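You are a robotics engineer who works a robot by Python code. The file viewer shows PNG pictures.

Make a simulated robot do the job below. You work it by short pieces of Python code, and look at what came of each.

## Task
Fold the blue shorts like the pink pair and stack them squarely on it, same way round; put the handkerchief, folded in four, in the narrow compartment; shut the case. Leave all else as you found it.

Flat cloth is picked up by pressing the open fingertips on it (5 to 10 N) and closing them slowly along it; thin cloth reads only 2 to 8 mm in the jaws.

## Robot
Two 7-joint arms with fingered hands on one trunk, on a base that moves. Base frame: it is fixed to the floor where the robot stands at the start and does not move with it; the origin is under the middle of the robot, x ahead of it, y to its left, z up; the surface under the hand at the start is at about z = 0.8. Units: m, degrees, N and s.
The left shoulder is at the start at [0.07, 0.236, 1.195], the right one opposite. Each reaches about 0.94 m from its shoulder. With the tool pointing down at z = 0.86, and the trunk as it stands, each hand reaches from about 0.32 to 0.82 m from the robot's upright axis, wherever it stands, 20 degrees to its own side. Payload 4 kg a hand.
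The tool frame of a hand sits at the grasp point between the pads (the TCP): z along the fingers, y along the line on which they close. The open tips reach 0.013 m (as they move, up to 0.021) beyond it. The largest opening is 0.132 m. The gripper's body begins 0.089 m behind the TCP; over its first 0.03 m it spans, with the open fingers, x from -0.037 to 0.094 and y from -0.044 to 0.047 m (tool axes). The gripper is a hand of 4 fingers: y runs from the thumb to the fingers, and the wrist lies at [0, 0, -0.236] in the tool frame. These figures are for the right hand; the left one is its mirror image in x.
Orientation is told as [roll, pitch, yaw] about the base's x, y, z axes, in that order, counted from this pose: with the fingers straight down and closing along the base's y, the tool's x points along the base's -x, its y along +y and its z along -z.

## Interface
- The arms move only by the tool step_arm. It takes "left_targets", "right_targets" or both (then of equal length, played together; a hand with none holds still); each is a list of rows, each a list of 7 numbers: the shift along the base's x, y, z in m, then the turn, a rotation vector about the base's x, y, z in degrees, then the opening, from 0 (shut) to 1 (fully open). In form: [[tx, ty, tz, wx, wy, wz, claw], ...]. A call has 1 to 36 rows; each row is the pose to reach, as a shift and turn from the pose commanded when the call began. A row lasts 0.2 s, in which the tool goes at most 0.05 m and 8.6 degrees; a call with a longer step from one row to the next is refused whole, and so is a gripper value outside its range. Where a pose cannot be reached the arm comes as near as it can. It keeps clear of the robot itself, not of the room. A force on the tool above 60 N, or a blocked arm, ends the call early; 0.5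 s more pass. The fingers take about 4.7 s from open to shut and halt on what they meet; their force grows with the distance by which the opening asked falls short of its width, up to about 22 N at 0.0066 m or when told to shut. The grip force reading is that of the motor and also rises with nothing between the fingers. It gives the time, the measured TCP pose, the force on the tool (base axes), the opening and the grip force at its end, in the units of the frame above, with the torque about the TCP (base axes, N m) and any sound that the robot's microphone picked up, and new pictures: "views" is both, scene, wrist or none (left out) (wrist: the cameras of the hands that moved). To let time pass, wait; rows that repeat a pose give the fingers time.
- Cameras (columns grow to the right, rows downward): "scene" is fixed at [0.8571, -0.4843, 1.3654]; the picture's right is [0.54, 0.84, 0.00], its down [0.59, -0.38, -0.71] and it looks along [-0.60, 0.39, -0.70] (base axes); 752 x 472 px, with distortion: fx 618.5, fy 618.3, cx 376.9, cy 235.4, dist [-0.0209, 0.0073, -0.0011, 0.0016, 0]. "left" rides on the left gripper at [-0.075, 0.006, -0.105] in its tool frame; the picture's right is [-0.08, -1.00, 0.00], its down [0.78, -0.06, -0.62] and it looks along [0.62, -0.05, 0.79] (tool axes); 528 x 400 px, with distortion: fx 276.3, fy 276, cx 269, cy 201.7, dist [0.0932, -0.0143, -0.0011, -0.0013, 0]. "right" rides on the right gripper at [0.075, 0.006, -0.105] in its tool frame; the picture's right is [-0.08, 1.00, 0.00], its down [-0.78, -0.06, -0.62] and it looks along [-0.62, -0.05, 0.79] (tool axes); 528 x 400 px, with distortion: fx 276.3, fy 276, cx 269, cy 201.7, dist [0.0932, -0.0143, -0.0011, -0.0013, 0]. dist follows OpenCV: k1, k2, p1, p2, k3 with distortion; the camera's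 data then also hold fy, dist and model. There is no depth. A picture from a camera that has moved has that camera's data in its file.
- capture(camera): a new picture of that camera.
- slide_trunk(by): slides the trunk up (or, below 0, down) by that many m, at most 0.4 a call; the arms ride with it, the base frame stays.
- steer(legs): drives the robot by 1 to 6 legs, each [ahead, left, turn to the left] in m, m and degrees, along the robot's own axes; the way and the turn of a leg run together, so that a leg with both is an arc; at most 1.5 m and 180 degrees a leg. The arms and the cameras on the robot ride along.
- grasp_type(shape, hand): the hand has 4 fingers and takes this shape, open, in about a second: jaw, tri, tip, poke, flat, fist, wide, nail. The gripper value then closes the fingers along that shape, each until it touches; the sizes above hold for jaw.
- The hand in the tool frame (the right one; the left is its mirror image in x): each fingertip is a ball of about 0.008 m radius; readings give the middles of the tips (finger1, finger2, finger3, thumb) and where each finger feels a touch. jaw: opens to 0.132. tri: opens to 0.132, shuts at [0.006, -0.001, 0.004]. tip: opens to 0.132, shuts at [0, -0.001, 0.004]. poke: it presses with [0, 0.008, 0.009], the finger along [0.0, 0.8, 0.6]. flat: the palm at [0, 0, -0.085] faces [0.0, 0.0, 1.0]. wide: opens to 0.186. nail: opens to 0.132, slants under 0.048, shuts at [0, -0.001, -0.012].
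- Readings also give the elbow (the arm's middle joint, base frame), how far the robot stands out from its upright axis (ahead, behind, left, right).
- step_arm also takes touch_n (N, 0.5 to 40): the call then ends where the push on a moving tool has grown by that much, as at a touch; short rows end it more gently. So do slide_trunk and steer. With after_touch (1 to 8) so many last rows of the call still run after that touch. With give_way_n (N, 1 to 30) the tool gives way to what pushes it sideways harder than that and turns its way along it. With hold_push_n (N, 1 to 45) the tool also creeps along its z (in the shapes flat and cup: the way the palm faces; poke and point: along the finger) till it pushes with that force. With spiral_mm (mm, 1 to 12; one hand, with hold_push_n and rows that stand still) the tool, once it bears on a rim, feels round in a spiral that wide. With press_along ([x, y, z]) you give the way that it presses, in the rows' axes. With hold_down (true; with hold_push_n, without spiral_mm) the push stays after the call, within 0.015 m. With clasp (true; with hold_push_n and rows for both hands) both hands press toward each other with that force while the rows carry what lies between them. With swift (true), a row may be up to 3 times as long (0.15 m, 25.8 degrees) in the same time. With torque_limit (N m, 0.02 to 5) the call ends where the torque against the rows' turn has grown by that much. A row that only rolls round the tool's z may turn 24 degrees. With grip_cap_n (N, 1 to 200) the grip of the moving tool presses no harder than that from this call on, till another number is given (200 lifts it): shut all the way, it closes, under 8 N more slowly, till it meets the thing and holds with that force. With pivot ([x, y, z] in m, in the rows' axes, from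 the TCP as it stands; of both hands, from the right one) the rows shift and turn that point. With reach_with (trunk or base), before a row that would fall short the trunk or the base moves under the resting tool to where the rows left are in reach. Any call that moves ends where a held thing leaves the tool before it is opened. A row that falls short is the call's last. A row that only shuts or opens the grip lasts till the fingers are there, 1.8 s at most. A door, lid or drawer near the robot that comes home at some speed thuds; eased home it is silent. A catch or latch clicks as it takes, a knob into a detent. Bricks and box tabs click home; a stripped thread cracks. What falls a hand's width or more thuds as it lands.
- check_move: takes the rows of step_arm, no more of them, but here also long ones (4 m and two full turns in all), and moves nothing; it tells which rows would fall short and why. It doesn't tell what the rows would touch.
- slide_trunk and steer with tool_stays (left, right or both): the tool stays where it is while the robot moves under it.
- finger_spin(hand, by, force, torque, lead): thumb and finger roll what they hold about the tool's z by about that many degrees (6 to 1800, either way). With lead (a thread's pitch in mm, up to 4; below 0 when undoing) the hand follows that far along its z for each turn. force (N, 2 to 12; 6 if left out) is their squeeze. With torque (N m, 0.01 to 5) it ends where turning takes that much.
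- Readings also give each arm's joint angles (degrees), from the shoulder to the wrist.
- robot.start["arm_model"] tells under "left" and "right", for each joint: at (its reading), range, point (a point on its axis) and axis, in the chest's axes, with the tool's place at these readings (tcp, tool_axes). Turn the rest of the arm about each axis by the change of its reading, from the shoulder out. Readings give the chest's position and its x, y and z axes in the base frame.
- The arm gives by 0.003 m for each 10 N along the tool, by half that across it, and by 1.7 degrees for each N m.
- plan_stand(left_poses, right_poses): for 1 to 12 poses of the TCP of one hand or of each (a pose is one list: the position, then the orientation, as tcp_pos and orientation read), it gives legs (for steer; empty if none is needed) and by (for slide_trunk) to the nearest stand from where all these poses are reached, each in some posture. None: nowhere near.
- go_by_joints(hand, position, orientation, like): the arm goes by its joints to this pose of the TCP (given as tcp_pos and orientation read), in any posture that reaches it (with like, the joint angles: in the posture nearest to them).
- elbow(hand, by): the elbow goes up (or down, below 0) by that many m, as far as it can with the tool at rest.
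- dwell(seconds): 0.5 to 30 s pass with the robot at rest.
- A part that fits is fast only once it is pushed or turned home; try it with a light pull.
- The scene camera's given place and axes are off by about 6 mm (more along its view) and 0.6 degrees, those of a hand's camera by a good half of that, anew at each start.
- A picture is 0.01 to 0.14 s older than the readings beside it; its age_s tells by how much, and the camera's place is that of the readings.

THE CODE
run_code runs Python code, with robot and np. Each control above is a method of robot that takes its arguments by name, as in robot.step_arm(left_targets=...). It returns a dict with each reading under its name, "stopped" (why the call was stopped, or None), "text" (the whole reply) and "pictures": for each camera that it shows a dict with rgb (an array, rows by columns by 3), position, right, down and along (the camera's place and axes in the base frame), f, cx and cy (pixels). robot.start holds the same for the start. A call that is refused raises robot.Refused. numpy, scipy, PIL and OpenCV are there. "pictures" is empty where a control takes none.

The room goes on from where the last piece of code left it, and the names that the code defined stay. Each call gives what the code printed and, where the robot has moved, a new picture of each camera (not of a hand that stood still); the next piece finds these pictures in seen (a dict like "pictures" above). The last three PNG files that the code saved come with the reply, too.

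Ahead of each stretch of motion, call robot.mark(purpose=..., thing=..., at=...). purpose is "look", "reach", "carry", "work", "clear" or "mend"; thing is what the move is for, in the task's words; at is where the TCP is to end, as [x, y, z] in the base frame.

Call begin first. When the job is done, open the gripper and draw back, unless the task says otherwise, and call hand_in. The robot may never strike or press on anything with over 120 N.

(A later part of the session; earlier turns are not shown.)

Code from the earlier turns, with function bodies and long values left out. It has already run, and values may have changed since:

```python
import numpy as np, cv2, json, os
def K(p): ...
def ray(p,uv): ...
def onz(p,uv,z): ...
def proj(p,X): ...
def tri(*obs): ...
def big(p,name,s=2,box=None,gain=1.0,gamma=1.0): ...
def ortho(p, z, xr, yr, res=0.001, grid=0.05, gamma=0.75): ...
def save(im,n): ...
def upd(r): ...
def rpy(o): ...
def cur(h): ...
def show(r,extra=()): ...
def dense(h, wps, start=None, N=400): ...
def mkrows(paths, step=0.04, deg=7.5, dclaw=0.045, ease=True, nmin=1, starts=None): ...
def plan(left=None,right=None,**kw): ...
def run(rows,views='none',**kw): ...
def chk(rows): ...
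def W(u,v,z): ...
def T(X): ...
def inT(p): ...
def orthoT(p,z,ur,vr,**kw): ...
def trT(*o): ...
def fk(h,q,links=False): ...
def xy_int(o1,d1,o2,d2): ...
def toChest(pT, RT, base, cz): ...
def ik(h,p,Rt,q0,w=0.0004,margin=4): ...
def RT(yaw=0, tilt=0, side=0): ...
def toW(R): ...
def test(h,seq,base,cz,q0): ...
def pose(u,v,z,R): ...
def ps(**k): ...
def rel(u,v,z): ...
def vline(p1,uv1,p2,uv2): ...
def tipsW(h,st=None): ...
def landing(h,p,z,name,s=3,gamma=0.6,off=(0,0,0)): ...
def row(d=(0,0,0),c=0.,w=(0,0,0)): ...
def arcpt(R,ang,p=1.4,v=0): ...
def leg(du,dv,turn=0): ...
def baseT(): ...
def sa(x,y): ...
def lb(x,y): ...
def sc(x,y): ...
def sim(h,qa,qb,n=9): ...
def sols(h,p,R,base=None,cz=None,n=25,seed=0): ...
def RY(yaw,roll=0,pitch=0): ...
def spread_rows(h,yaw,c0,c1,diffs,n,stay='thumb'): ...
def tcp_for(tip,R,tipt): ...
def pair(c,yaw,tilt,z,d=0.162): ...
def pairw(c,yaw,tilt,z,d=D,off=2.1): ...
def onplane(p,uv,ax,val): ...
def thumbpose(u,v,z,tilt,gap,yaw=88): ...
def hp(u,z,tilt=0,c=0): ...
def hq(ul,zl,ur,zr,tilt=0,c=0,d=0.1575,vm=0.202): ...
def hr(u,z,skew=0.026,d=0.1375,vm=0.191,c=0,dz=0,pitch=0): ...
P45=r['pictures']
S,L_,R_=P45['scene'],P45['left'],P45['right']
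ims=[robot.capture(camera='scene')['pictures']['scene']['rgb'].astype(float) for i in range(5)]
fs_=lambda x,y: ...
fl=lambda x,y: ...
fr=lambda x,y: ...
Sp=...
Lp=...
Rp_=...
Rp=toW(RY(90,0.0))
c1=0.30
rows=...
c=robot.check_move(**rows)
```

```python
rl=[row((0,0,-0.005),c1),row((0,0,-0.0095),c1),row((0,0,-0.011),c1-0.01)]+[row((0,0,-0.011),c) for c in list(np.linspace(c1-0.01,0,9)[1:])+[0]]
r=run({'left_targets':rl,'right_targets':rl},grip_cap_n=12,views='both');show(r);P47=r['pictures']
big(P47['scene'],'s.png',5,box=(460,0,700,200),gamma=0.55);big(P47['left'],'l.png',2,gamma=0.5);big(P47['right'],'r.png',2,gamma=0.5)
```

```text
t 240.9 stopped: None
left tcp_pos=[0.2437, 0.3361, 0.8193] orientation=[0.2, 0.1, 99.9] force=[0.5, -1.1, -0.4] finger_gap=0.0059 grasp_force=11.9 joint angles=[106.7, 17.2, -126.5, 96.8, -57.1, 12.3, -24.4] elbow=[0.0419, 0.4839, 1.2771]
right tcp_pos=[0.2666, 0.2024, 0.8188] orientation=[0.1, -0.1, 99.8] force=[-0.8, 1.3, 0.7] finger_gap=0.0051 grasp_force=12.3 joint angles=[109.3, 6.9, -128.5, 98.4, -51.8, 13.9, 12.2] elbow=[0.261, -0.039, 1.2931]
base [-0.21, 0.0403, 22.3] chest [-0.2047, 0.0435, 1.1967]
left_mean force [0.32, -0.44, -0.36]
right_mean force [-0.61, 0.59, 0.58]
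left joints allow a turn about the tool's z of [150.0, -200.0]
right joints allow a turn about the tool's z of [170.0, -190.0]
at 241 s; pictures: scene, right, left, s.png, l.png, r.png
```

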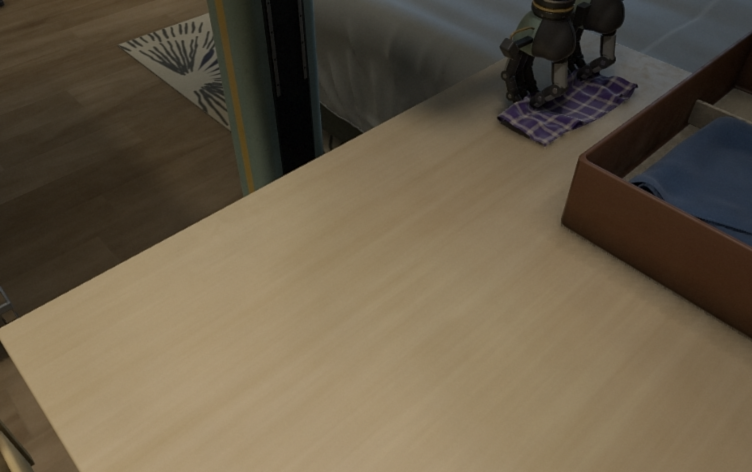

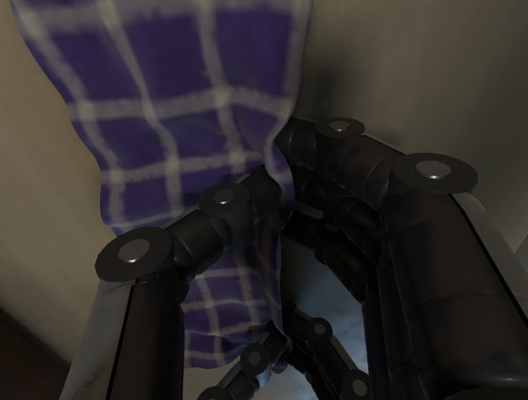

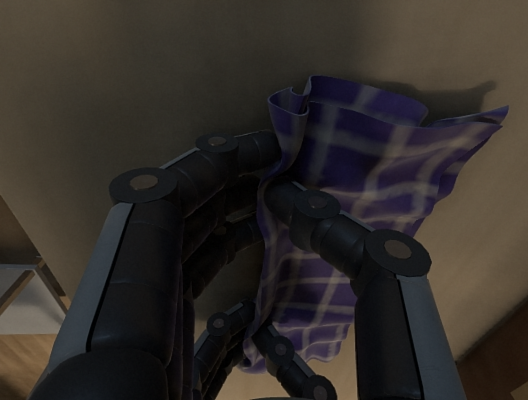

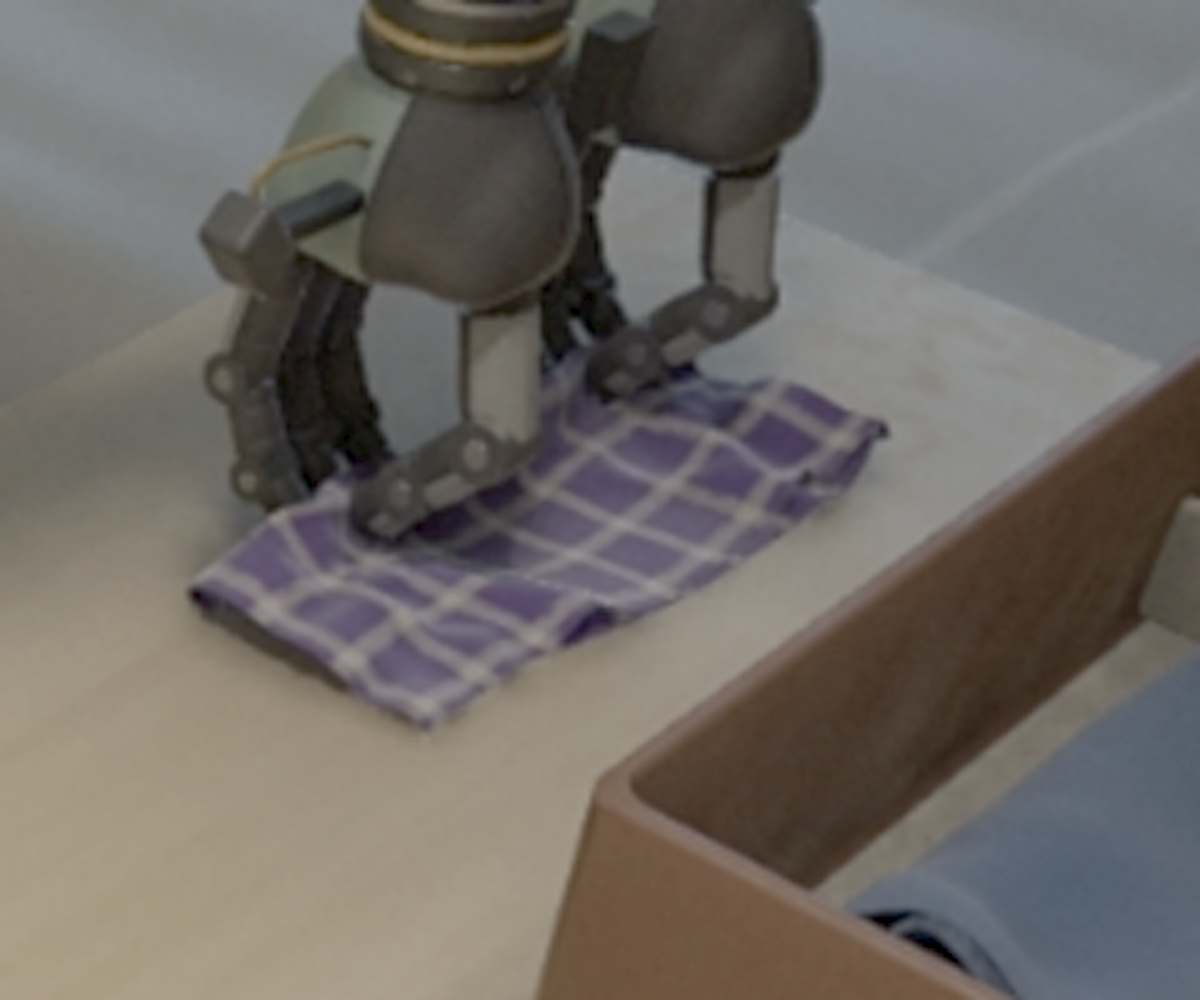

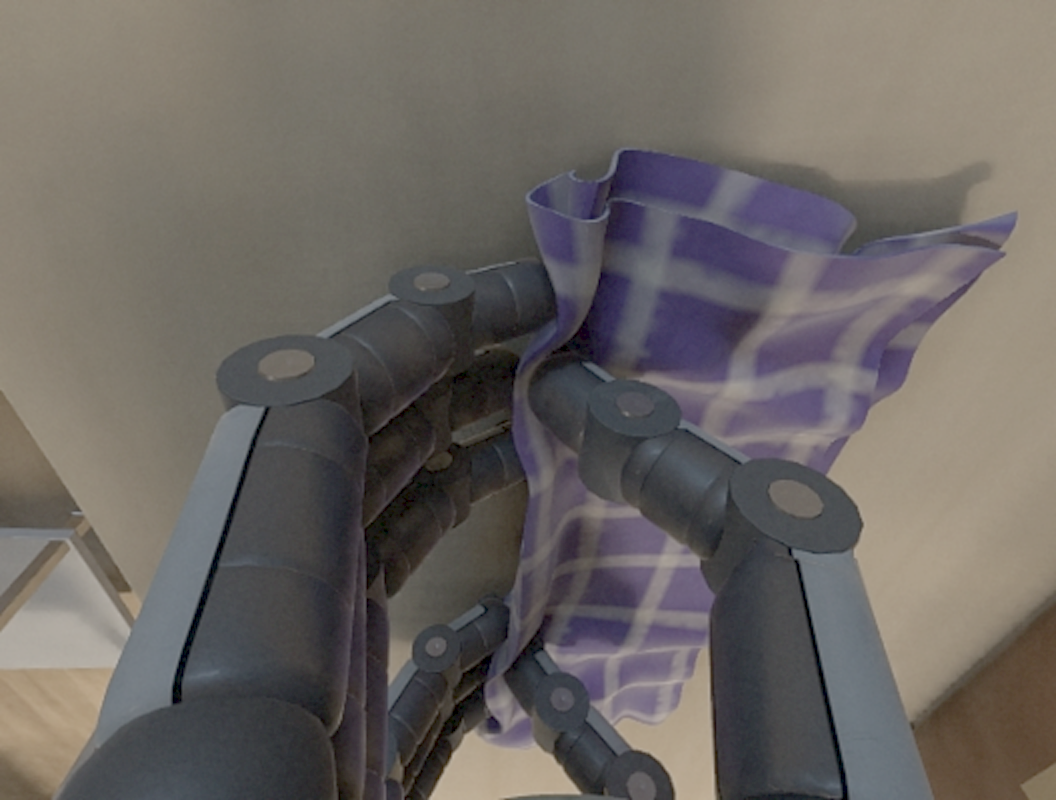

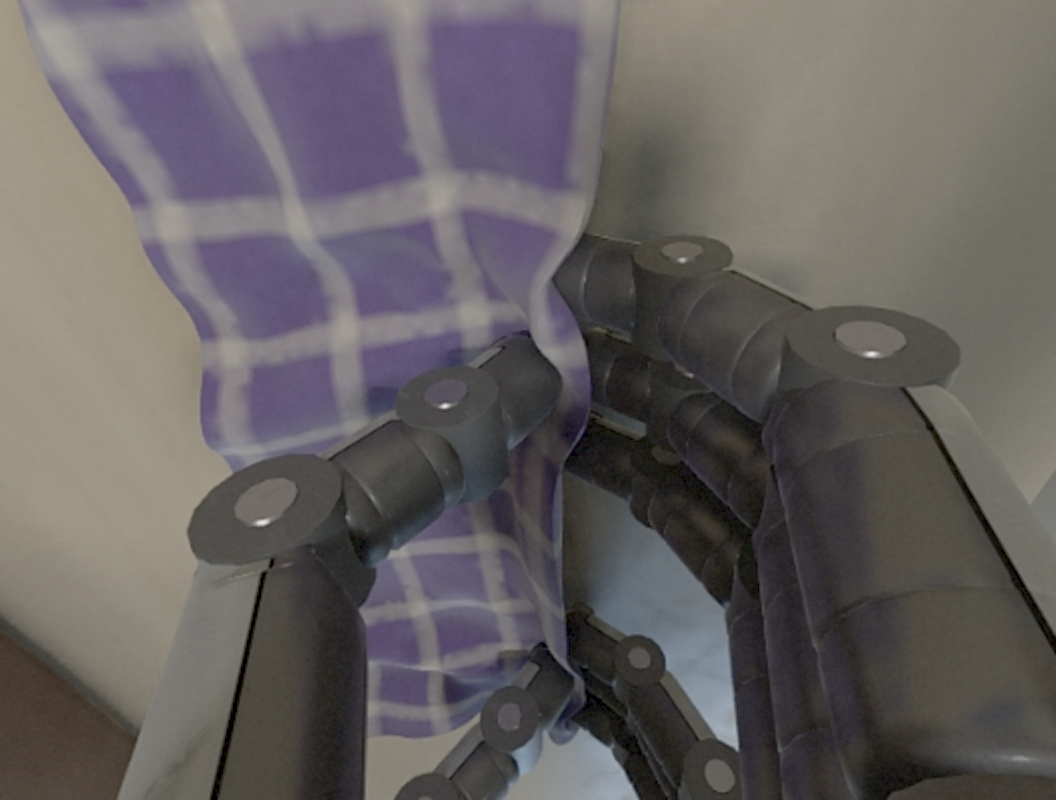

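```python
def hs(u,z,tilt=0,c=0,skew=0,d=0.1345,vm=0.2205):
    dv=np.sqrt(d*d-skew**2);R=toW(RY(90-np.degrees(np.arcsin(skew/d)),-tilt))
    return (W(u+skew/2,vm+dv/2,z),R,c),(W(u-skew/2,vm-dv/2,z),R,c)
seq=[hs(0.305,0.86),hs(0.33,0.92),hs(0.34,0.965)]
rows=plan(left=[a[0] for a in seq],right=[a[1] for a in seq],step=0.02)
r=run(rows,views='both');show(r);P48=r['pictures']
big(P48['scene'],'s.png',7,box=(490,0,680,150),gamma=0.5);big(P48['left'],'l.png',2,gamma=0.5);big(P48['right'],'r.png',2,gamma=0.5)
```

```text
t 244.0 stopped: None
left tcp_pos=[0.2848, 0.3426, 0.9644] orientation=[-0.2, -0.1, 99.9] force=[0.4, -1.3, -0.5] finger_gap=0.0013 grasp_force=12.0 joint angles=[120.2, 15.0, -122.2, 89.9, -66.3, 28.7, -29.7] elbow=[0.023, 0.4609, 1.3541]
right tcp_pos=[0.3083, 0.2104, 0.9645] orientation=[0.1, -0.1, 99.8] force=[-0.6, 1.5, 0.1] finger_gap=0.004 grasp_force=12.5 joint angles=[123.7, 9.1, -124.2, 93.7, -59.5, 31.3, 5.7] elbow=[0.2322, -0.0631, 1.3749]
base [-0.21, 0.0403, 22.3] chest [-0.2045, 0.0435, 1.1964]
left joints allow a turn about the tool's z of [150.0, -200.0]
right joints allow a turn about the tool's z of [170.0, -190.0]
at 244 s; pictures: scene, right, left, s.png, l.png, r.png
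```

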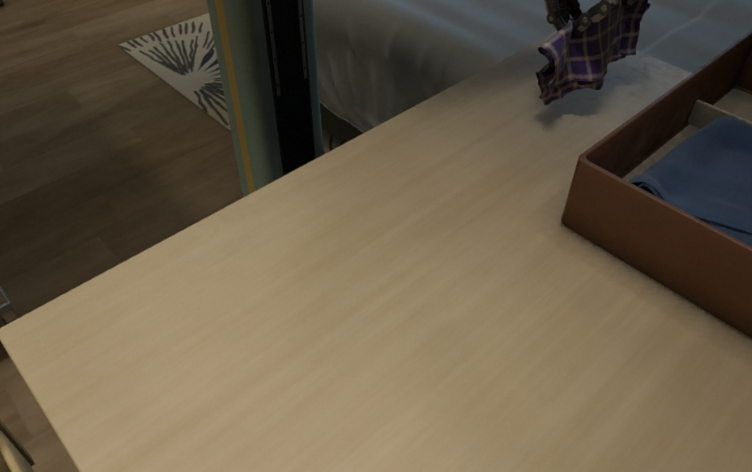

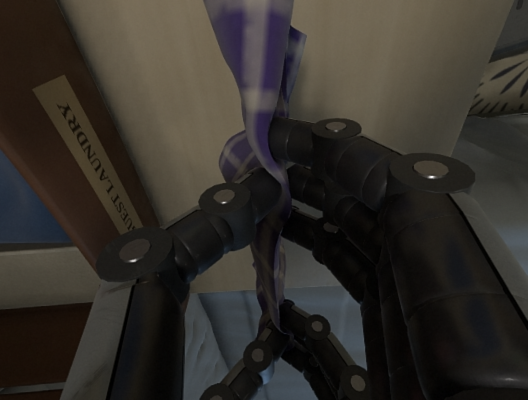

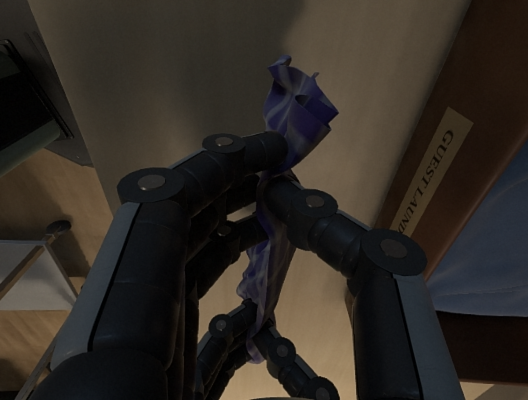

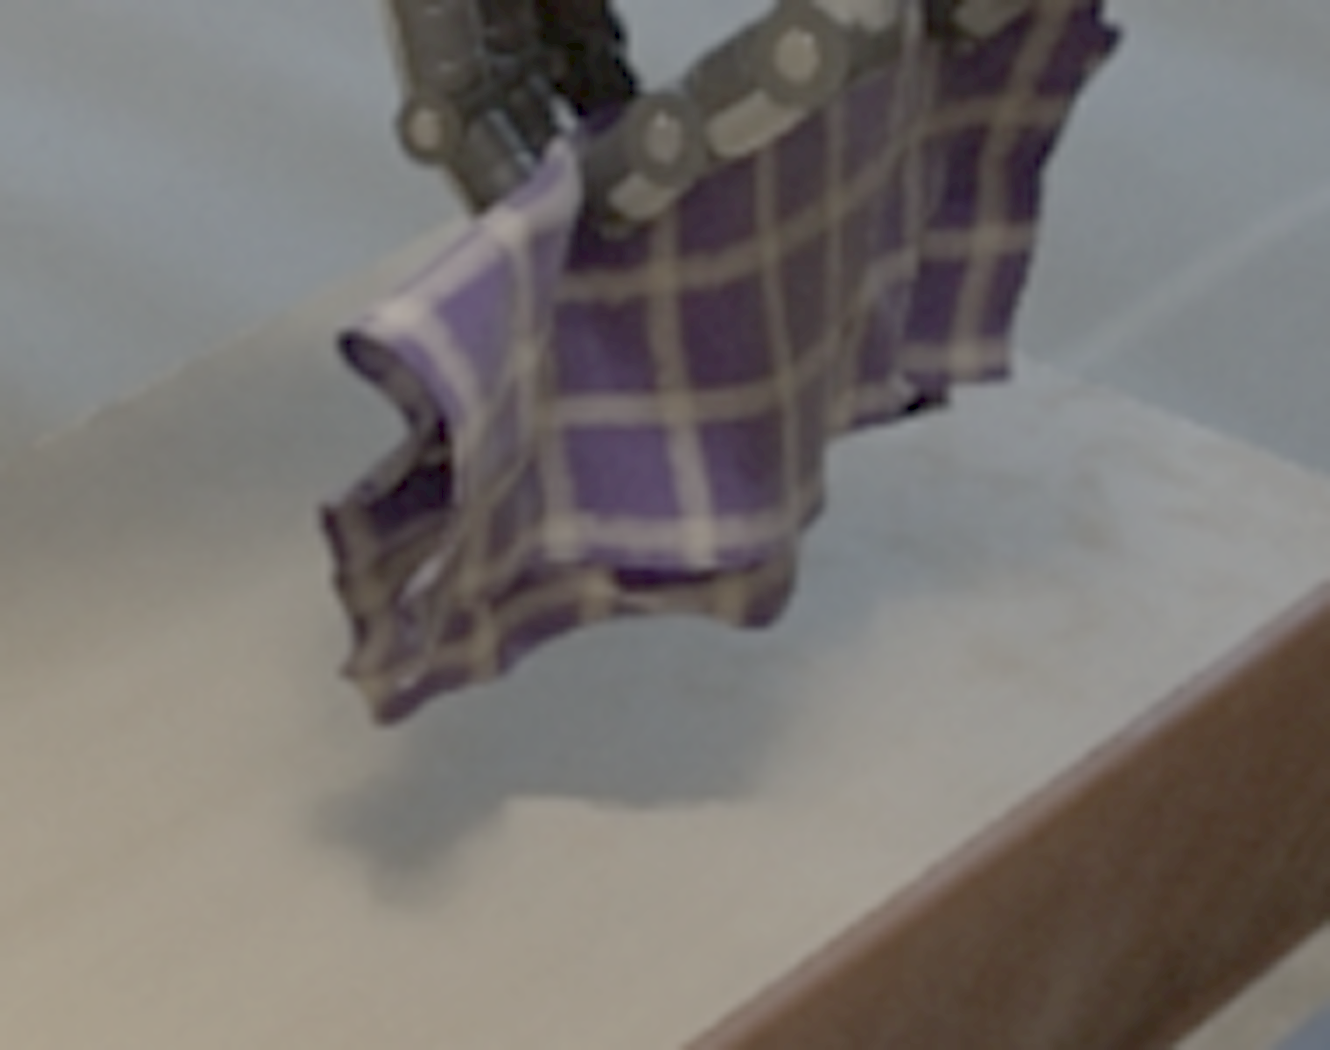

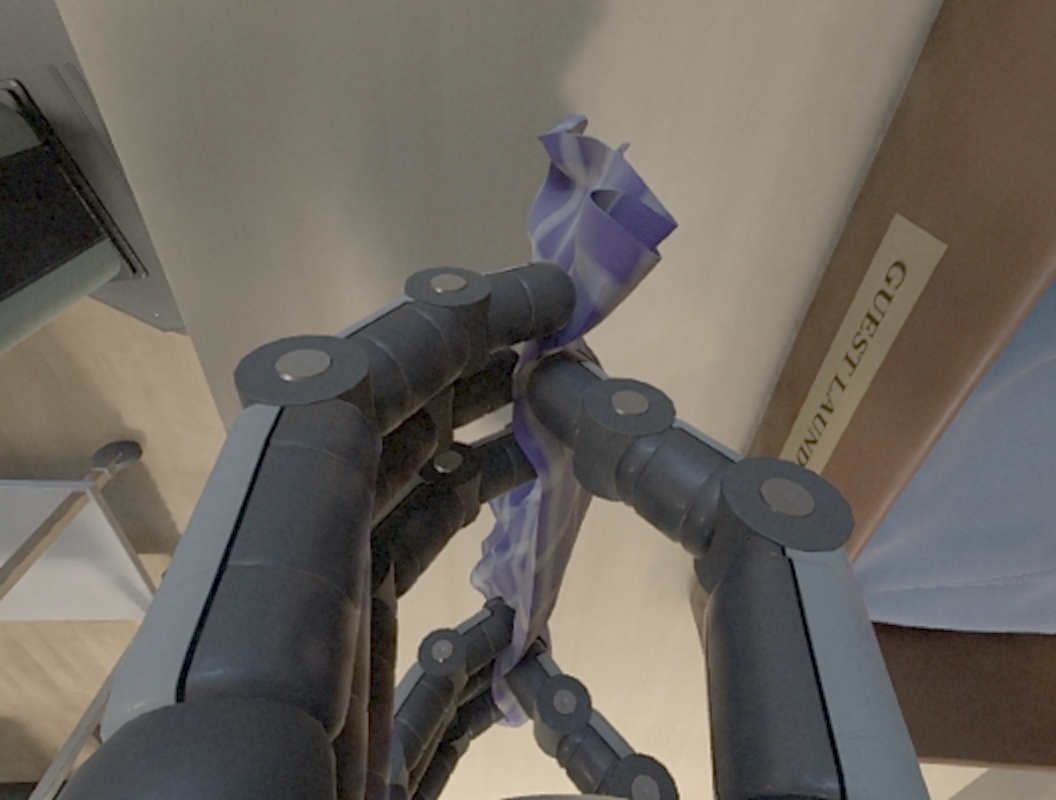

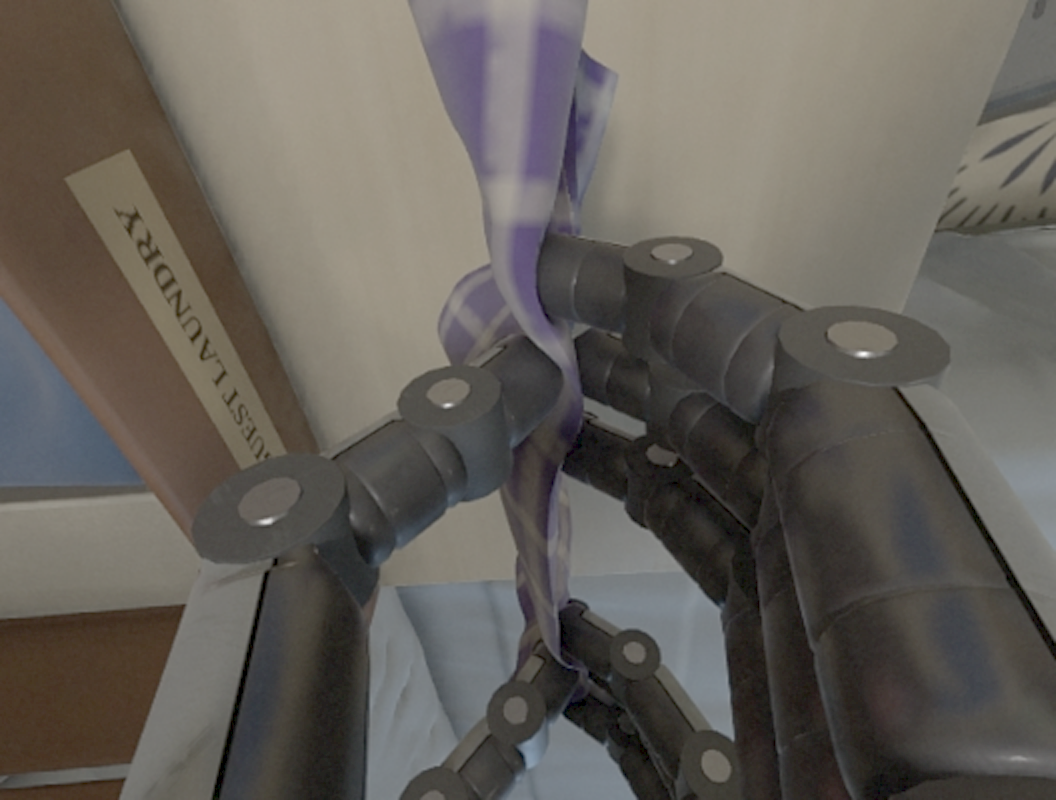

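```python
seq=[hs(0.26,0.955,-10),hs(0.215,0.932,-18),hs(0.245,0.908,-20),hs(0.29,0.885,-21),hs(0.335,0.848,-23),hs(0.368,0.827,-25)]
rows=plan(left=[a[0] for a in seq],right=[a[1] for a in seq],step=0.018)
c=robot.check_move(**rows);print(c['text'][:300]);print(len(rows['left_targets']))
if 'every row is in reach' in c['text']:
    r=run(rows,views='both');show(r);P49=r['pictures']
    big(P49['scene'],'s.png',7,box=(470,30,660,180),gamma=0.5);big(P49['left'],'l.png',2,gamma=0.5);big(P49['right'],'r.png',2,gamma=0.5)
```

```text
left hand would fall short: row 17, 18, 19 (row 17: the arm would meet the other arm; short by 0.01 m and 0.0 degrees; another posture of the arm reaches the last pose; with reach_with the robot looks for a place from which the rows are in reach)
right hand would fall short: row 17 (row 17: the arm 
19
at 246 s; pictures: scene
```

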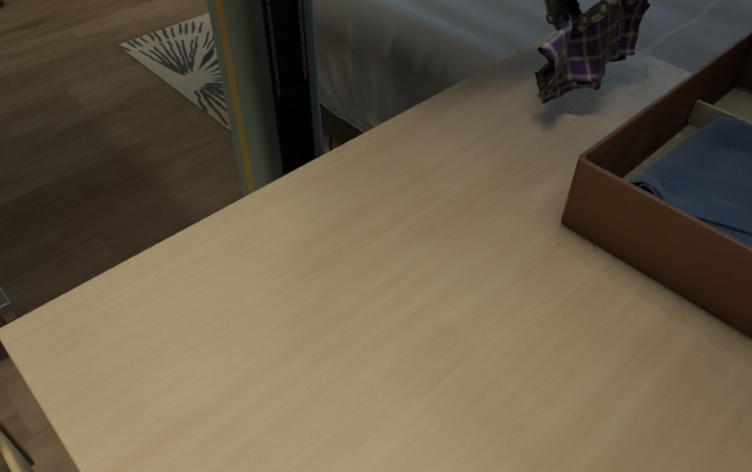

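```python
for tl in (15,10,5):
    seq=[hs(0.26,0.955,-8),hs(0.215,0.932,-16),hs(0.245,0.908,-17),hs(0.29,0.885,-16),hs(0.335,0.848,-tl),hs(0.375,0.826,-tl)]
    rows=plan(left=[a[0] for a in seq],right=[a[1] for a in seq],step=0.018)
    c=robot.check_move(**rows);print(tl,c['text'][:150])
    if 'every row is in reach' in c['text']:
        r=run(rows,views='both');show(r);P49=r['pictures']
        big(P49['scene'],'s.png',7,box=(470,30,660,180),gamma=0.5);big(P49['left'],'l.png',2,gamma=0.5);big(P49['right'],'r.png',2,gamma=0.5)
        break
```

```text
15 every row is in reach
left fingertips at the last pose, as now bent (base frame): [[0.311, 0.371, 0.824], [0.306, 0.347, 0.823], [0.318, 0.326, 0.824]
t 252.0 stopped: None
left tcp_pos=[0.3191, 0.3491, 0.8263] orientation=[15.3, 0.1, 100.1] force=[0.3, -1.7, -0.6] finger_gap=0.0012 grasp_force=11.9 joint angles=[102.8, -6.9, -146.6, 54.3, -55.7, 54.0, -38.6] elbow=[0.1029, 0.3611, 1.2472]
right tcp_pos=[0.3421, 0.2156, 0.8267] orientation=[15.1, -0.2, 100.2] force=[-0.6, 1.4, 0.4] finger_gap=0.0035 grasp_force=12.2 joint angles=[107.5, -1.9, -143.5, 68.9, -42.3, 48.8, -0.5] elbow=[0.246, 0.007, 1.2768]
base [-0.21, 0.0403, 22.3] chest [-0.2042, 0.0434, 1.1965]
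left joints allow a turn about the tool's z of [130.0, 0.0]
right joints allow a turn about the tool's z of [0.0, -170.0]
at 252 s; pictures: scene, right, left, s.png, l.png, r.png
```

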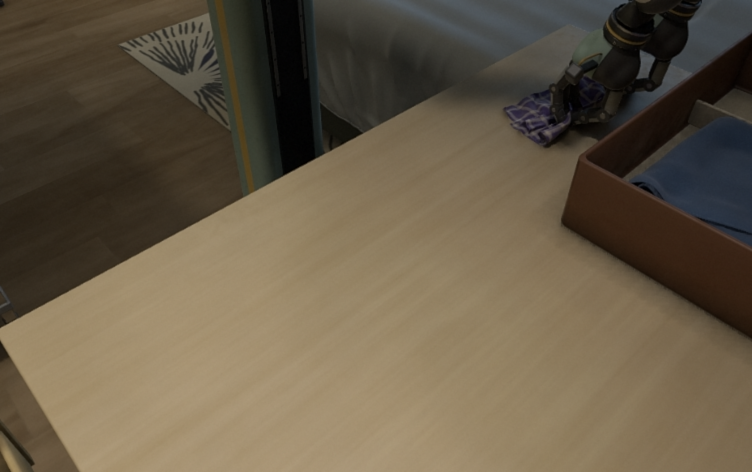

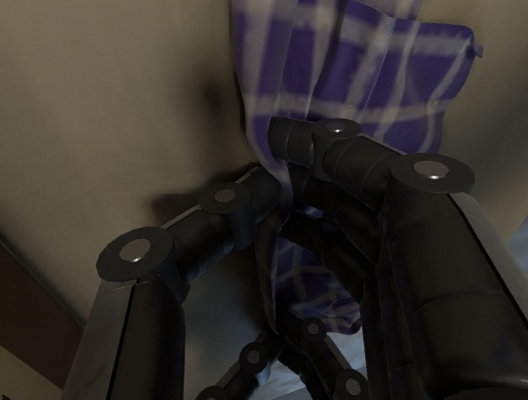

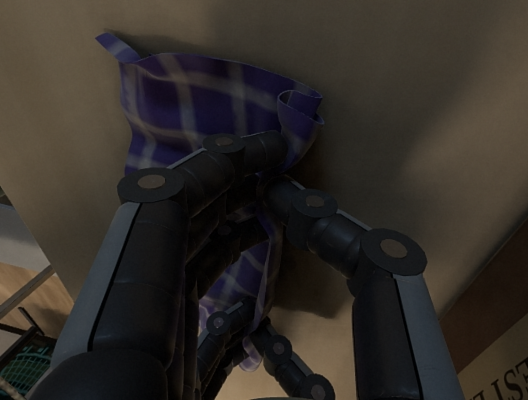

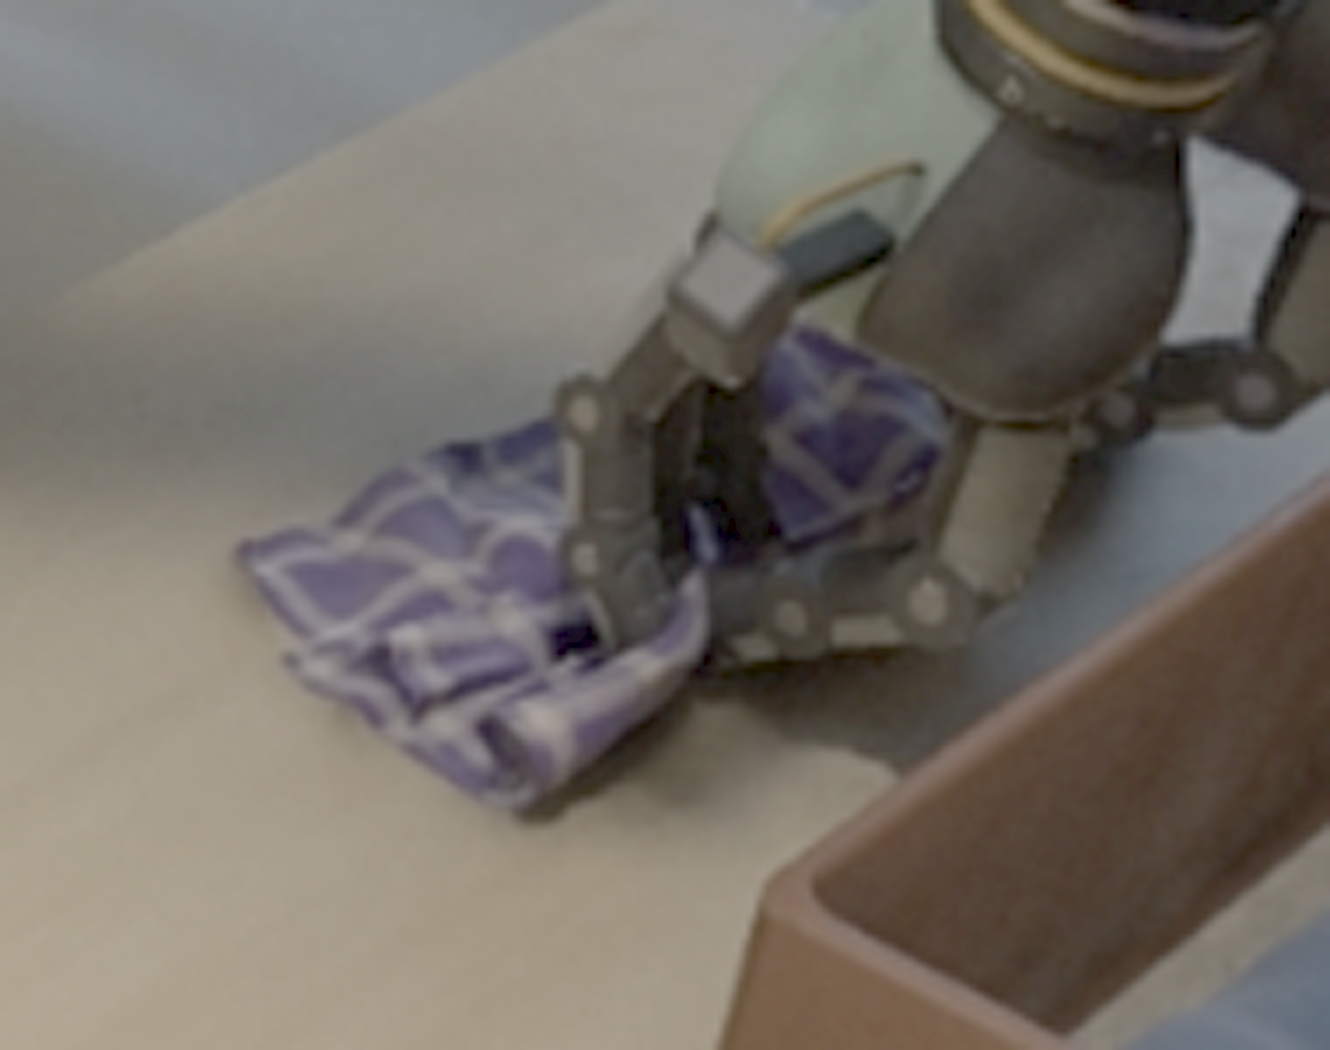

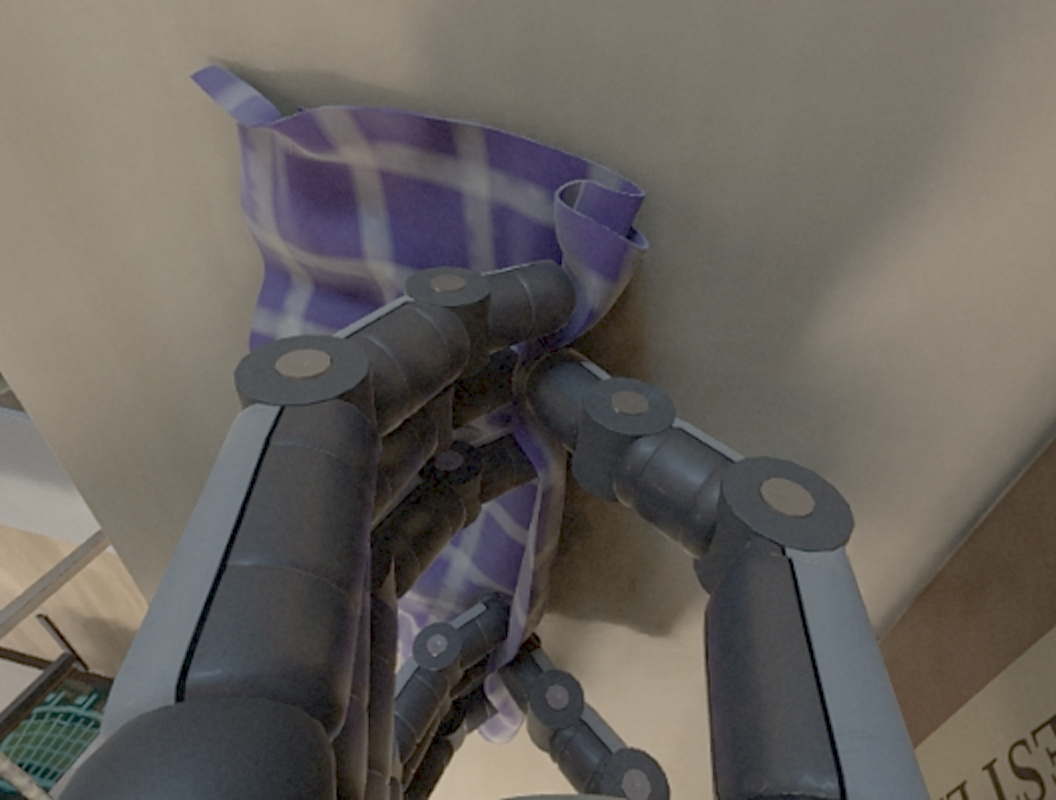

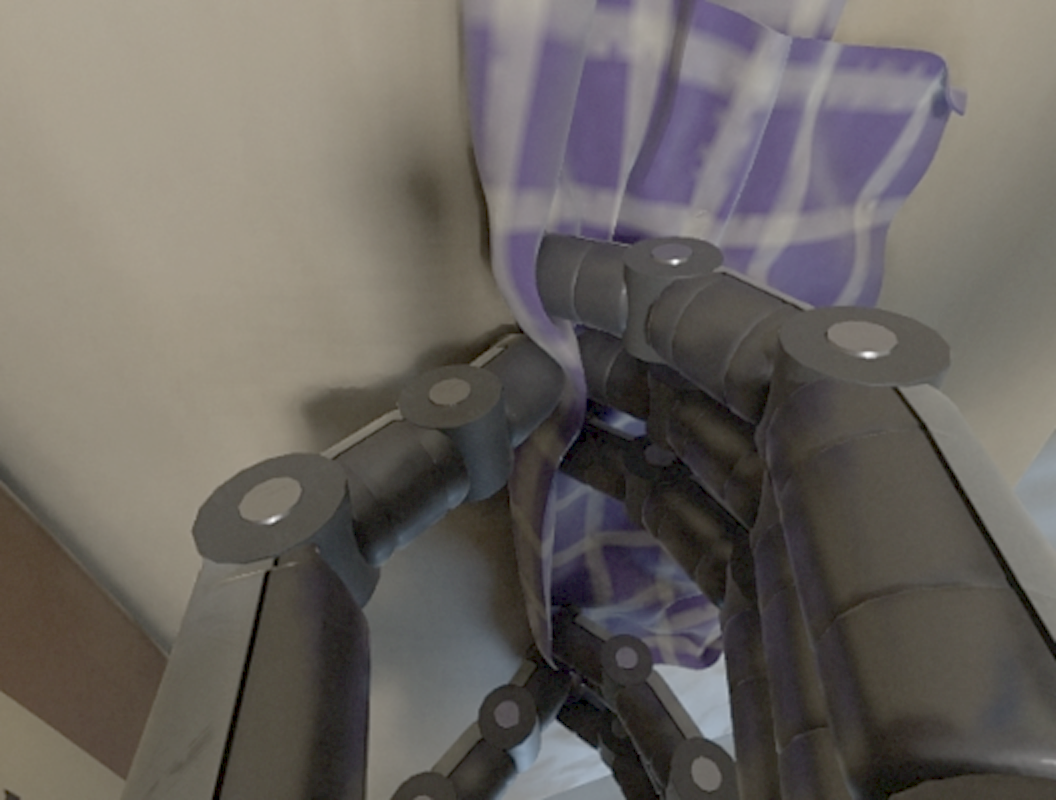

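```python
seq=[hs(0.388,0.827,-8,0.14,d=0.136),hs(0.394,0.836,-2,0.24,d=0.138),hs(0.375,0.88,0,0.36,d=0.15),hs(0.33,0.915,0,0.5,d=0.17,vm=0.215)]
rows=plan(left=[a[0] for a in seq],right=[a[1] for a in seq],step=0.02,dclaw=0.04)
c=robot.check_move(**rows);print(c['text'][:150])
if 'every row is in reach' in c['text']:
    r=run(rows,views='both');show(r);P50=r['pictures']
    big(P50['scene'],'s.png',8,box=(480,50,660,170),gamma=0.5);big(np.hstack([P50['left']['rgb'][:320],P50['right']['rgb'][:320]]),'l.png',1.7,gamma=0.5)
    ims=[orthoT(p,0.808,(0.22,0.44),(0.03,0.36),gamma=0.55,res=0.0004,grid=0.02) for p in (P50['left'],P50['right'])]
    save(np.vstack(ims),'o.png')
```

```text
every row is in reach
left fingertips at the last pose, as now bent (base frame): [[0.266, 0.375, 0.912], [0.261, 0.351, 0.909], [0.273, 0.329, 0.912]
t 255.3 stopped: None
left tcp_pos=[0.272, 0.3528, 0.9149] orientation=[-0.1, -0.1, 100.0] force=[0.3, -0.1, -0.4] finger_gap=0.0593 grasp_force=0.2 joint angles=[114.2, 18.2, -121.2, 92.5, -65.8, 21.5, -29.7] elbow=[0.026, 0.483, 1.321]
right tcp_pos=[0.3023, 0.1848, 0.9152] orientation=[-0.2, 0.3, 100.1] force=[-0.6, 0.5, 0.4] finger_gap=0.0605 grasp_force=0.0 joint angles=[116.0, 14.2, -120.6, 98.3, -63.3, 21.2, 4.7] elbow=[0.2599, -0.0839, 1.3339]
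base [-0.21, 0.0403, 22.3] chest [-0.2047, 0.0433, 1.197]
left joints allow a turn about the tool's z of [150.0, -210.0]
right joints allow a turn about the tool's z of [170.0, -190.0]
at 255 s; pictures: scene, right, left, s.png, l.png, o.png
```

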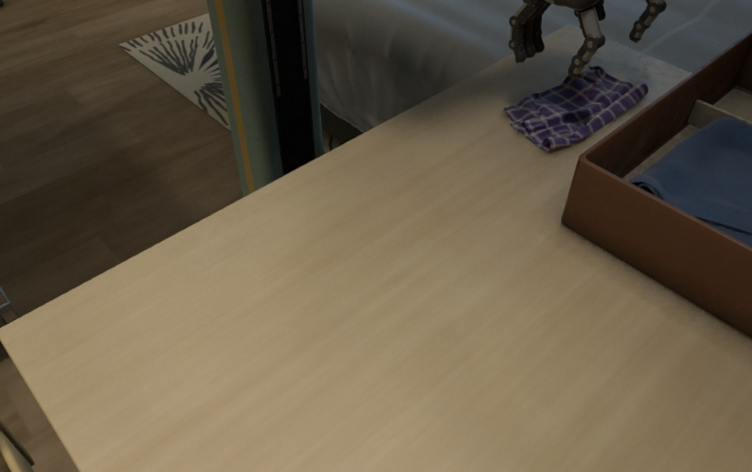

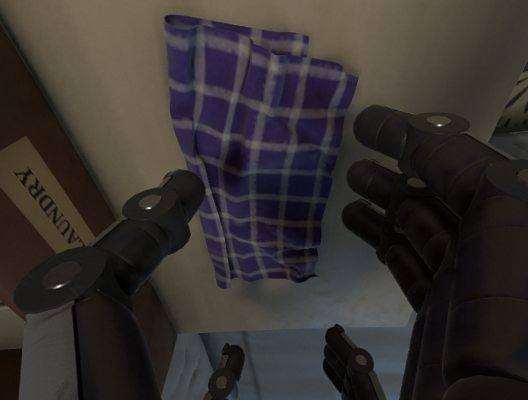

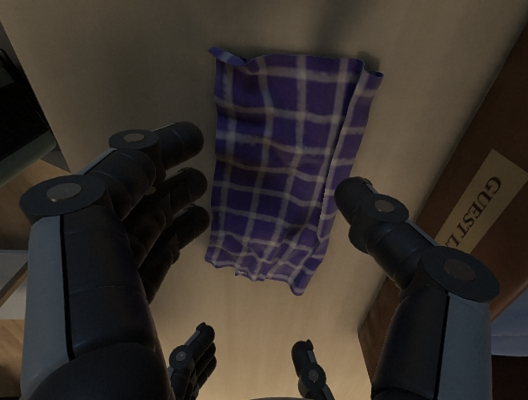

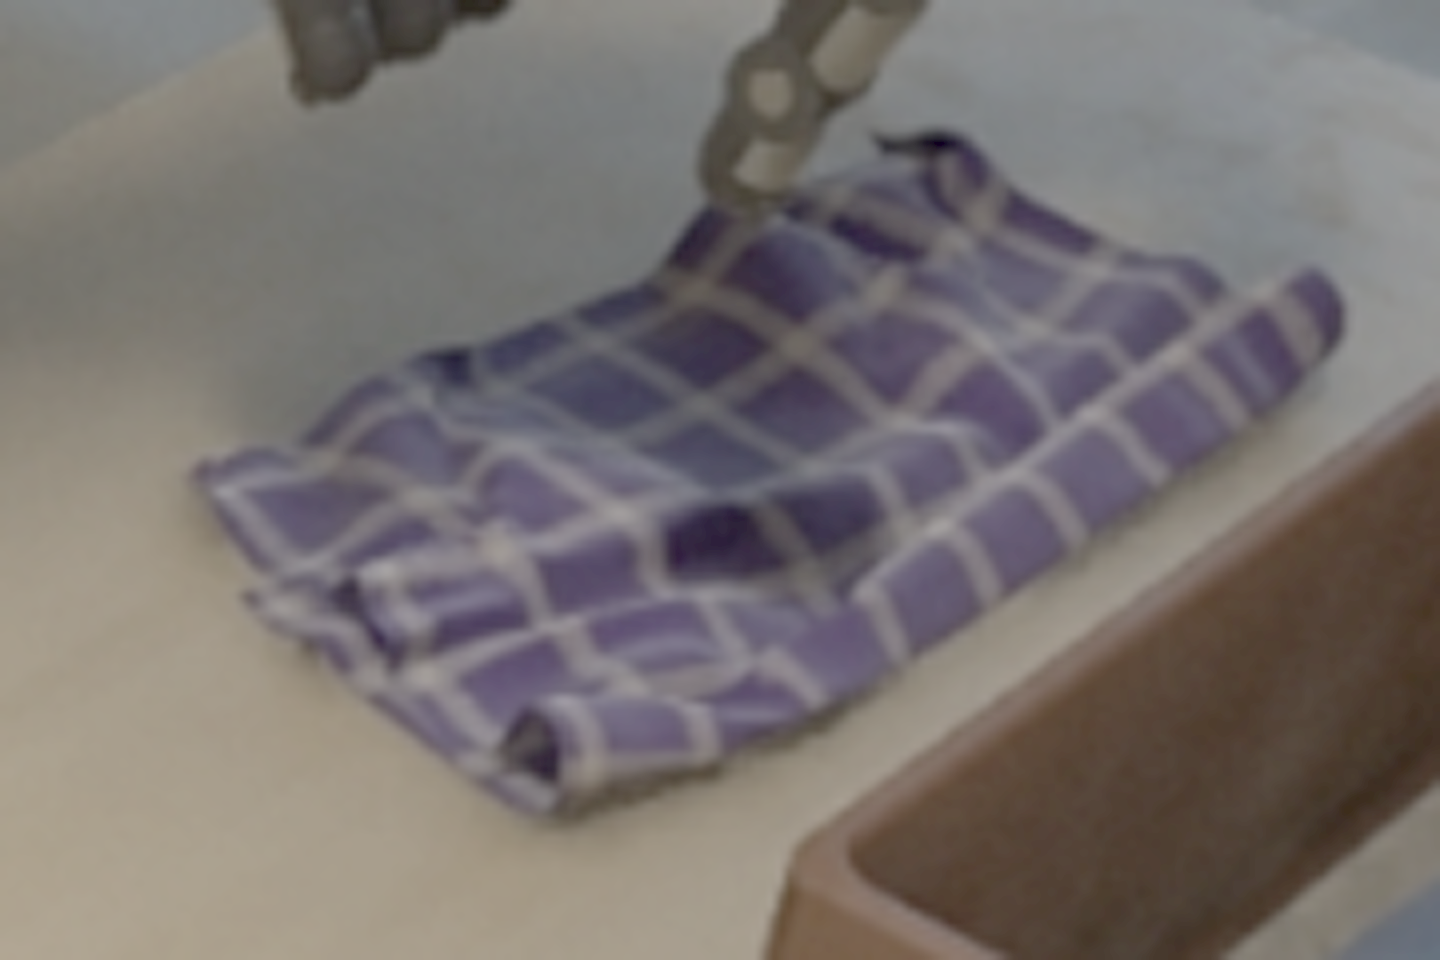

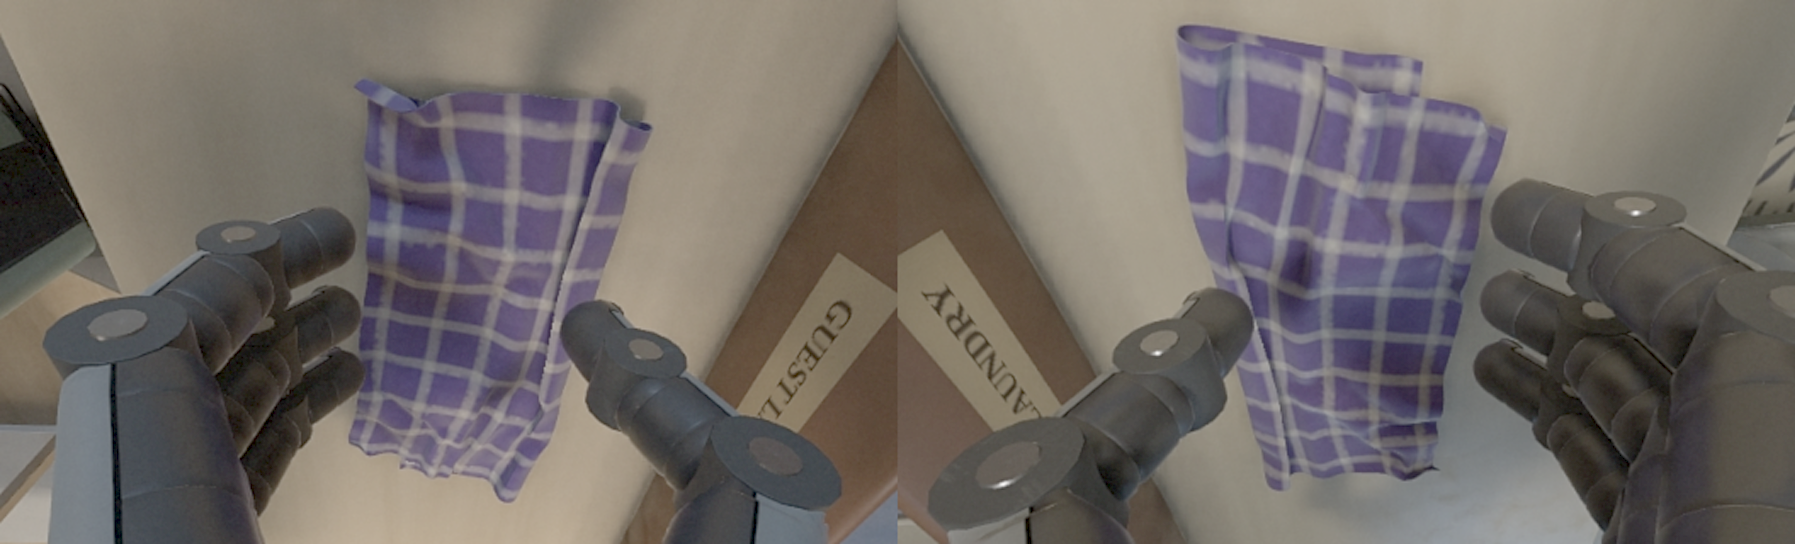

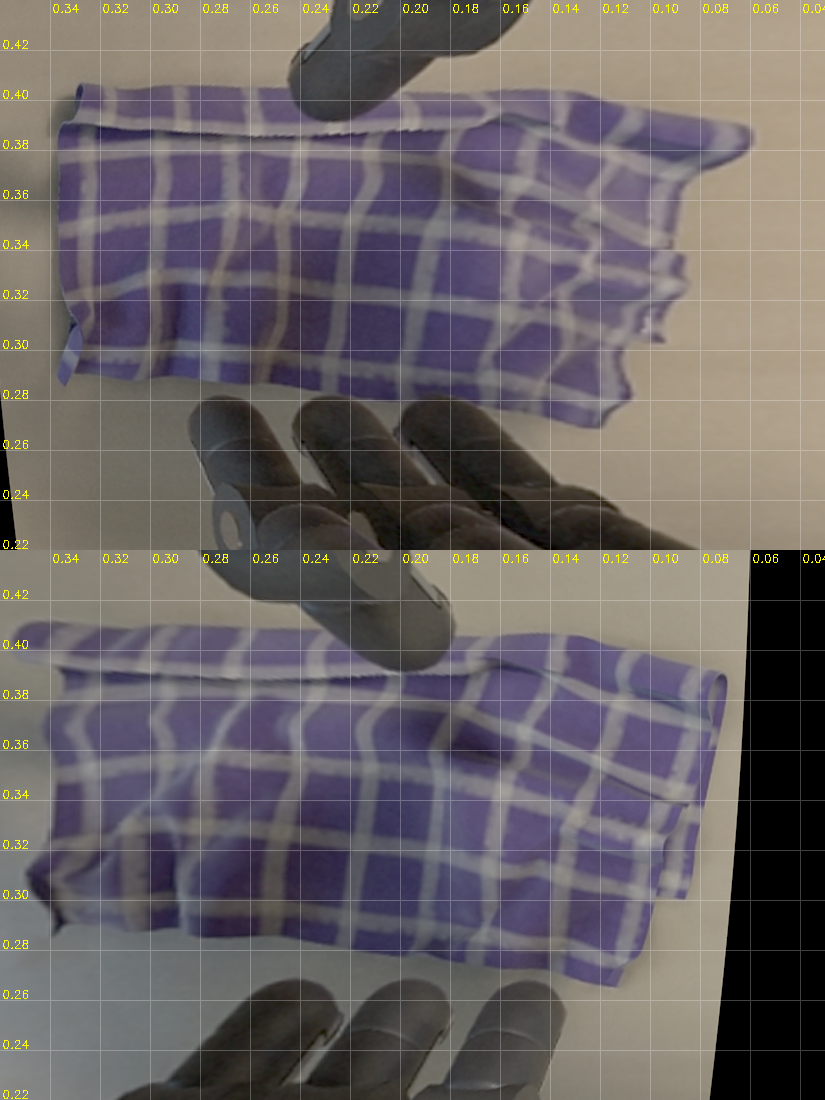

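```python
S,L_,R_=P50['scene'],P50['left'],P50['right']
big(L_,'l.png',10,box=(195,35,315,125),gamma=0.5);big(R_,'r.png',10,box=(245,215,345,295),gamma=0.5)
big(P49['left'],'a.png',8,box=(85,20,215,130),gamma=0.5)
print('tip',trT((L_,(208.5,51)),(R_,(319,276))),trT((L_,(215,46)),(R_,(319,276))))
print('tip49',trT((P49['left'],(96,38)),(L_,(208.5,51))),trT((P49['left'],(107,32)),(L_,(215,46))),trT((P49['left'],(140,60)),(L_,(245,63))))
print('top R',trT((R_,(358,76)),(L_,(206,261))),'bottom R',T(onz(R_,(309,36),0.806)).round(3))
```

```text
tip (array([0.286 , 0.3346, 0.8112]), [np.float64(1.1), np.float64(0.6)]) (array([0.2878, 0.3373, 0.8089]), [np.float64(4.5), np.float64(2.4)])
tip49 (array([0.2858, 0.3338, 0.8059]), [np.float64(0.3), np.float64(0.2)]) (array([0.2899, 0.3364, 0.8032]), [np.float64(0.0), np.float64(0.0)]) (array([0.3106, 0.3303, 0.813 ]), [np.float64(0.3), np.float64(0.2)])
top R (array([0.2668, 0.1138, 0.8048]), [np.float64(3.4), np.float64(2.1)]) bottom R [0.3   0.087 0.806]
at 255 s; pictures: l.png, r.png, a.png
```

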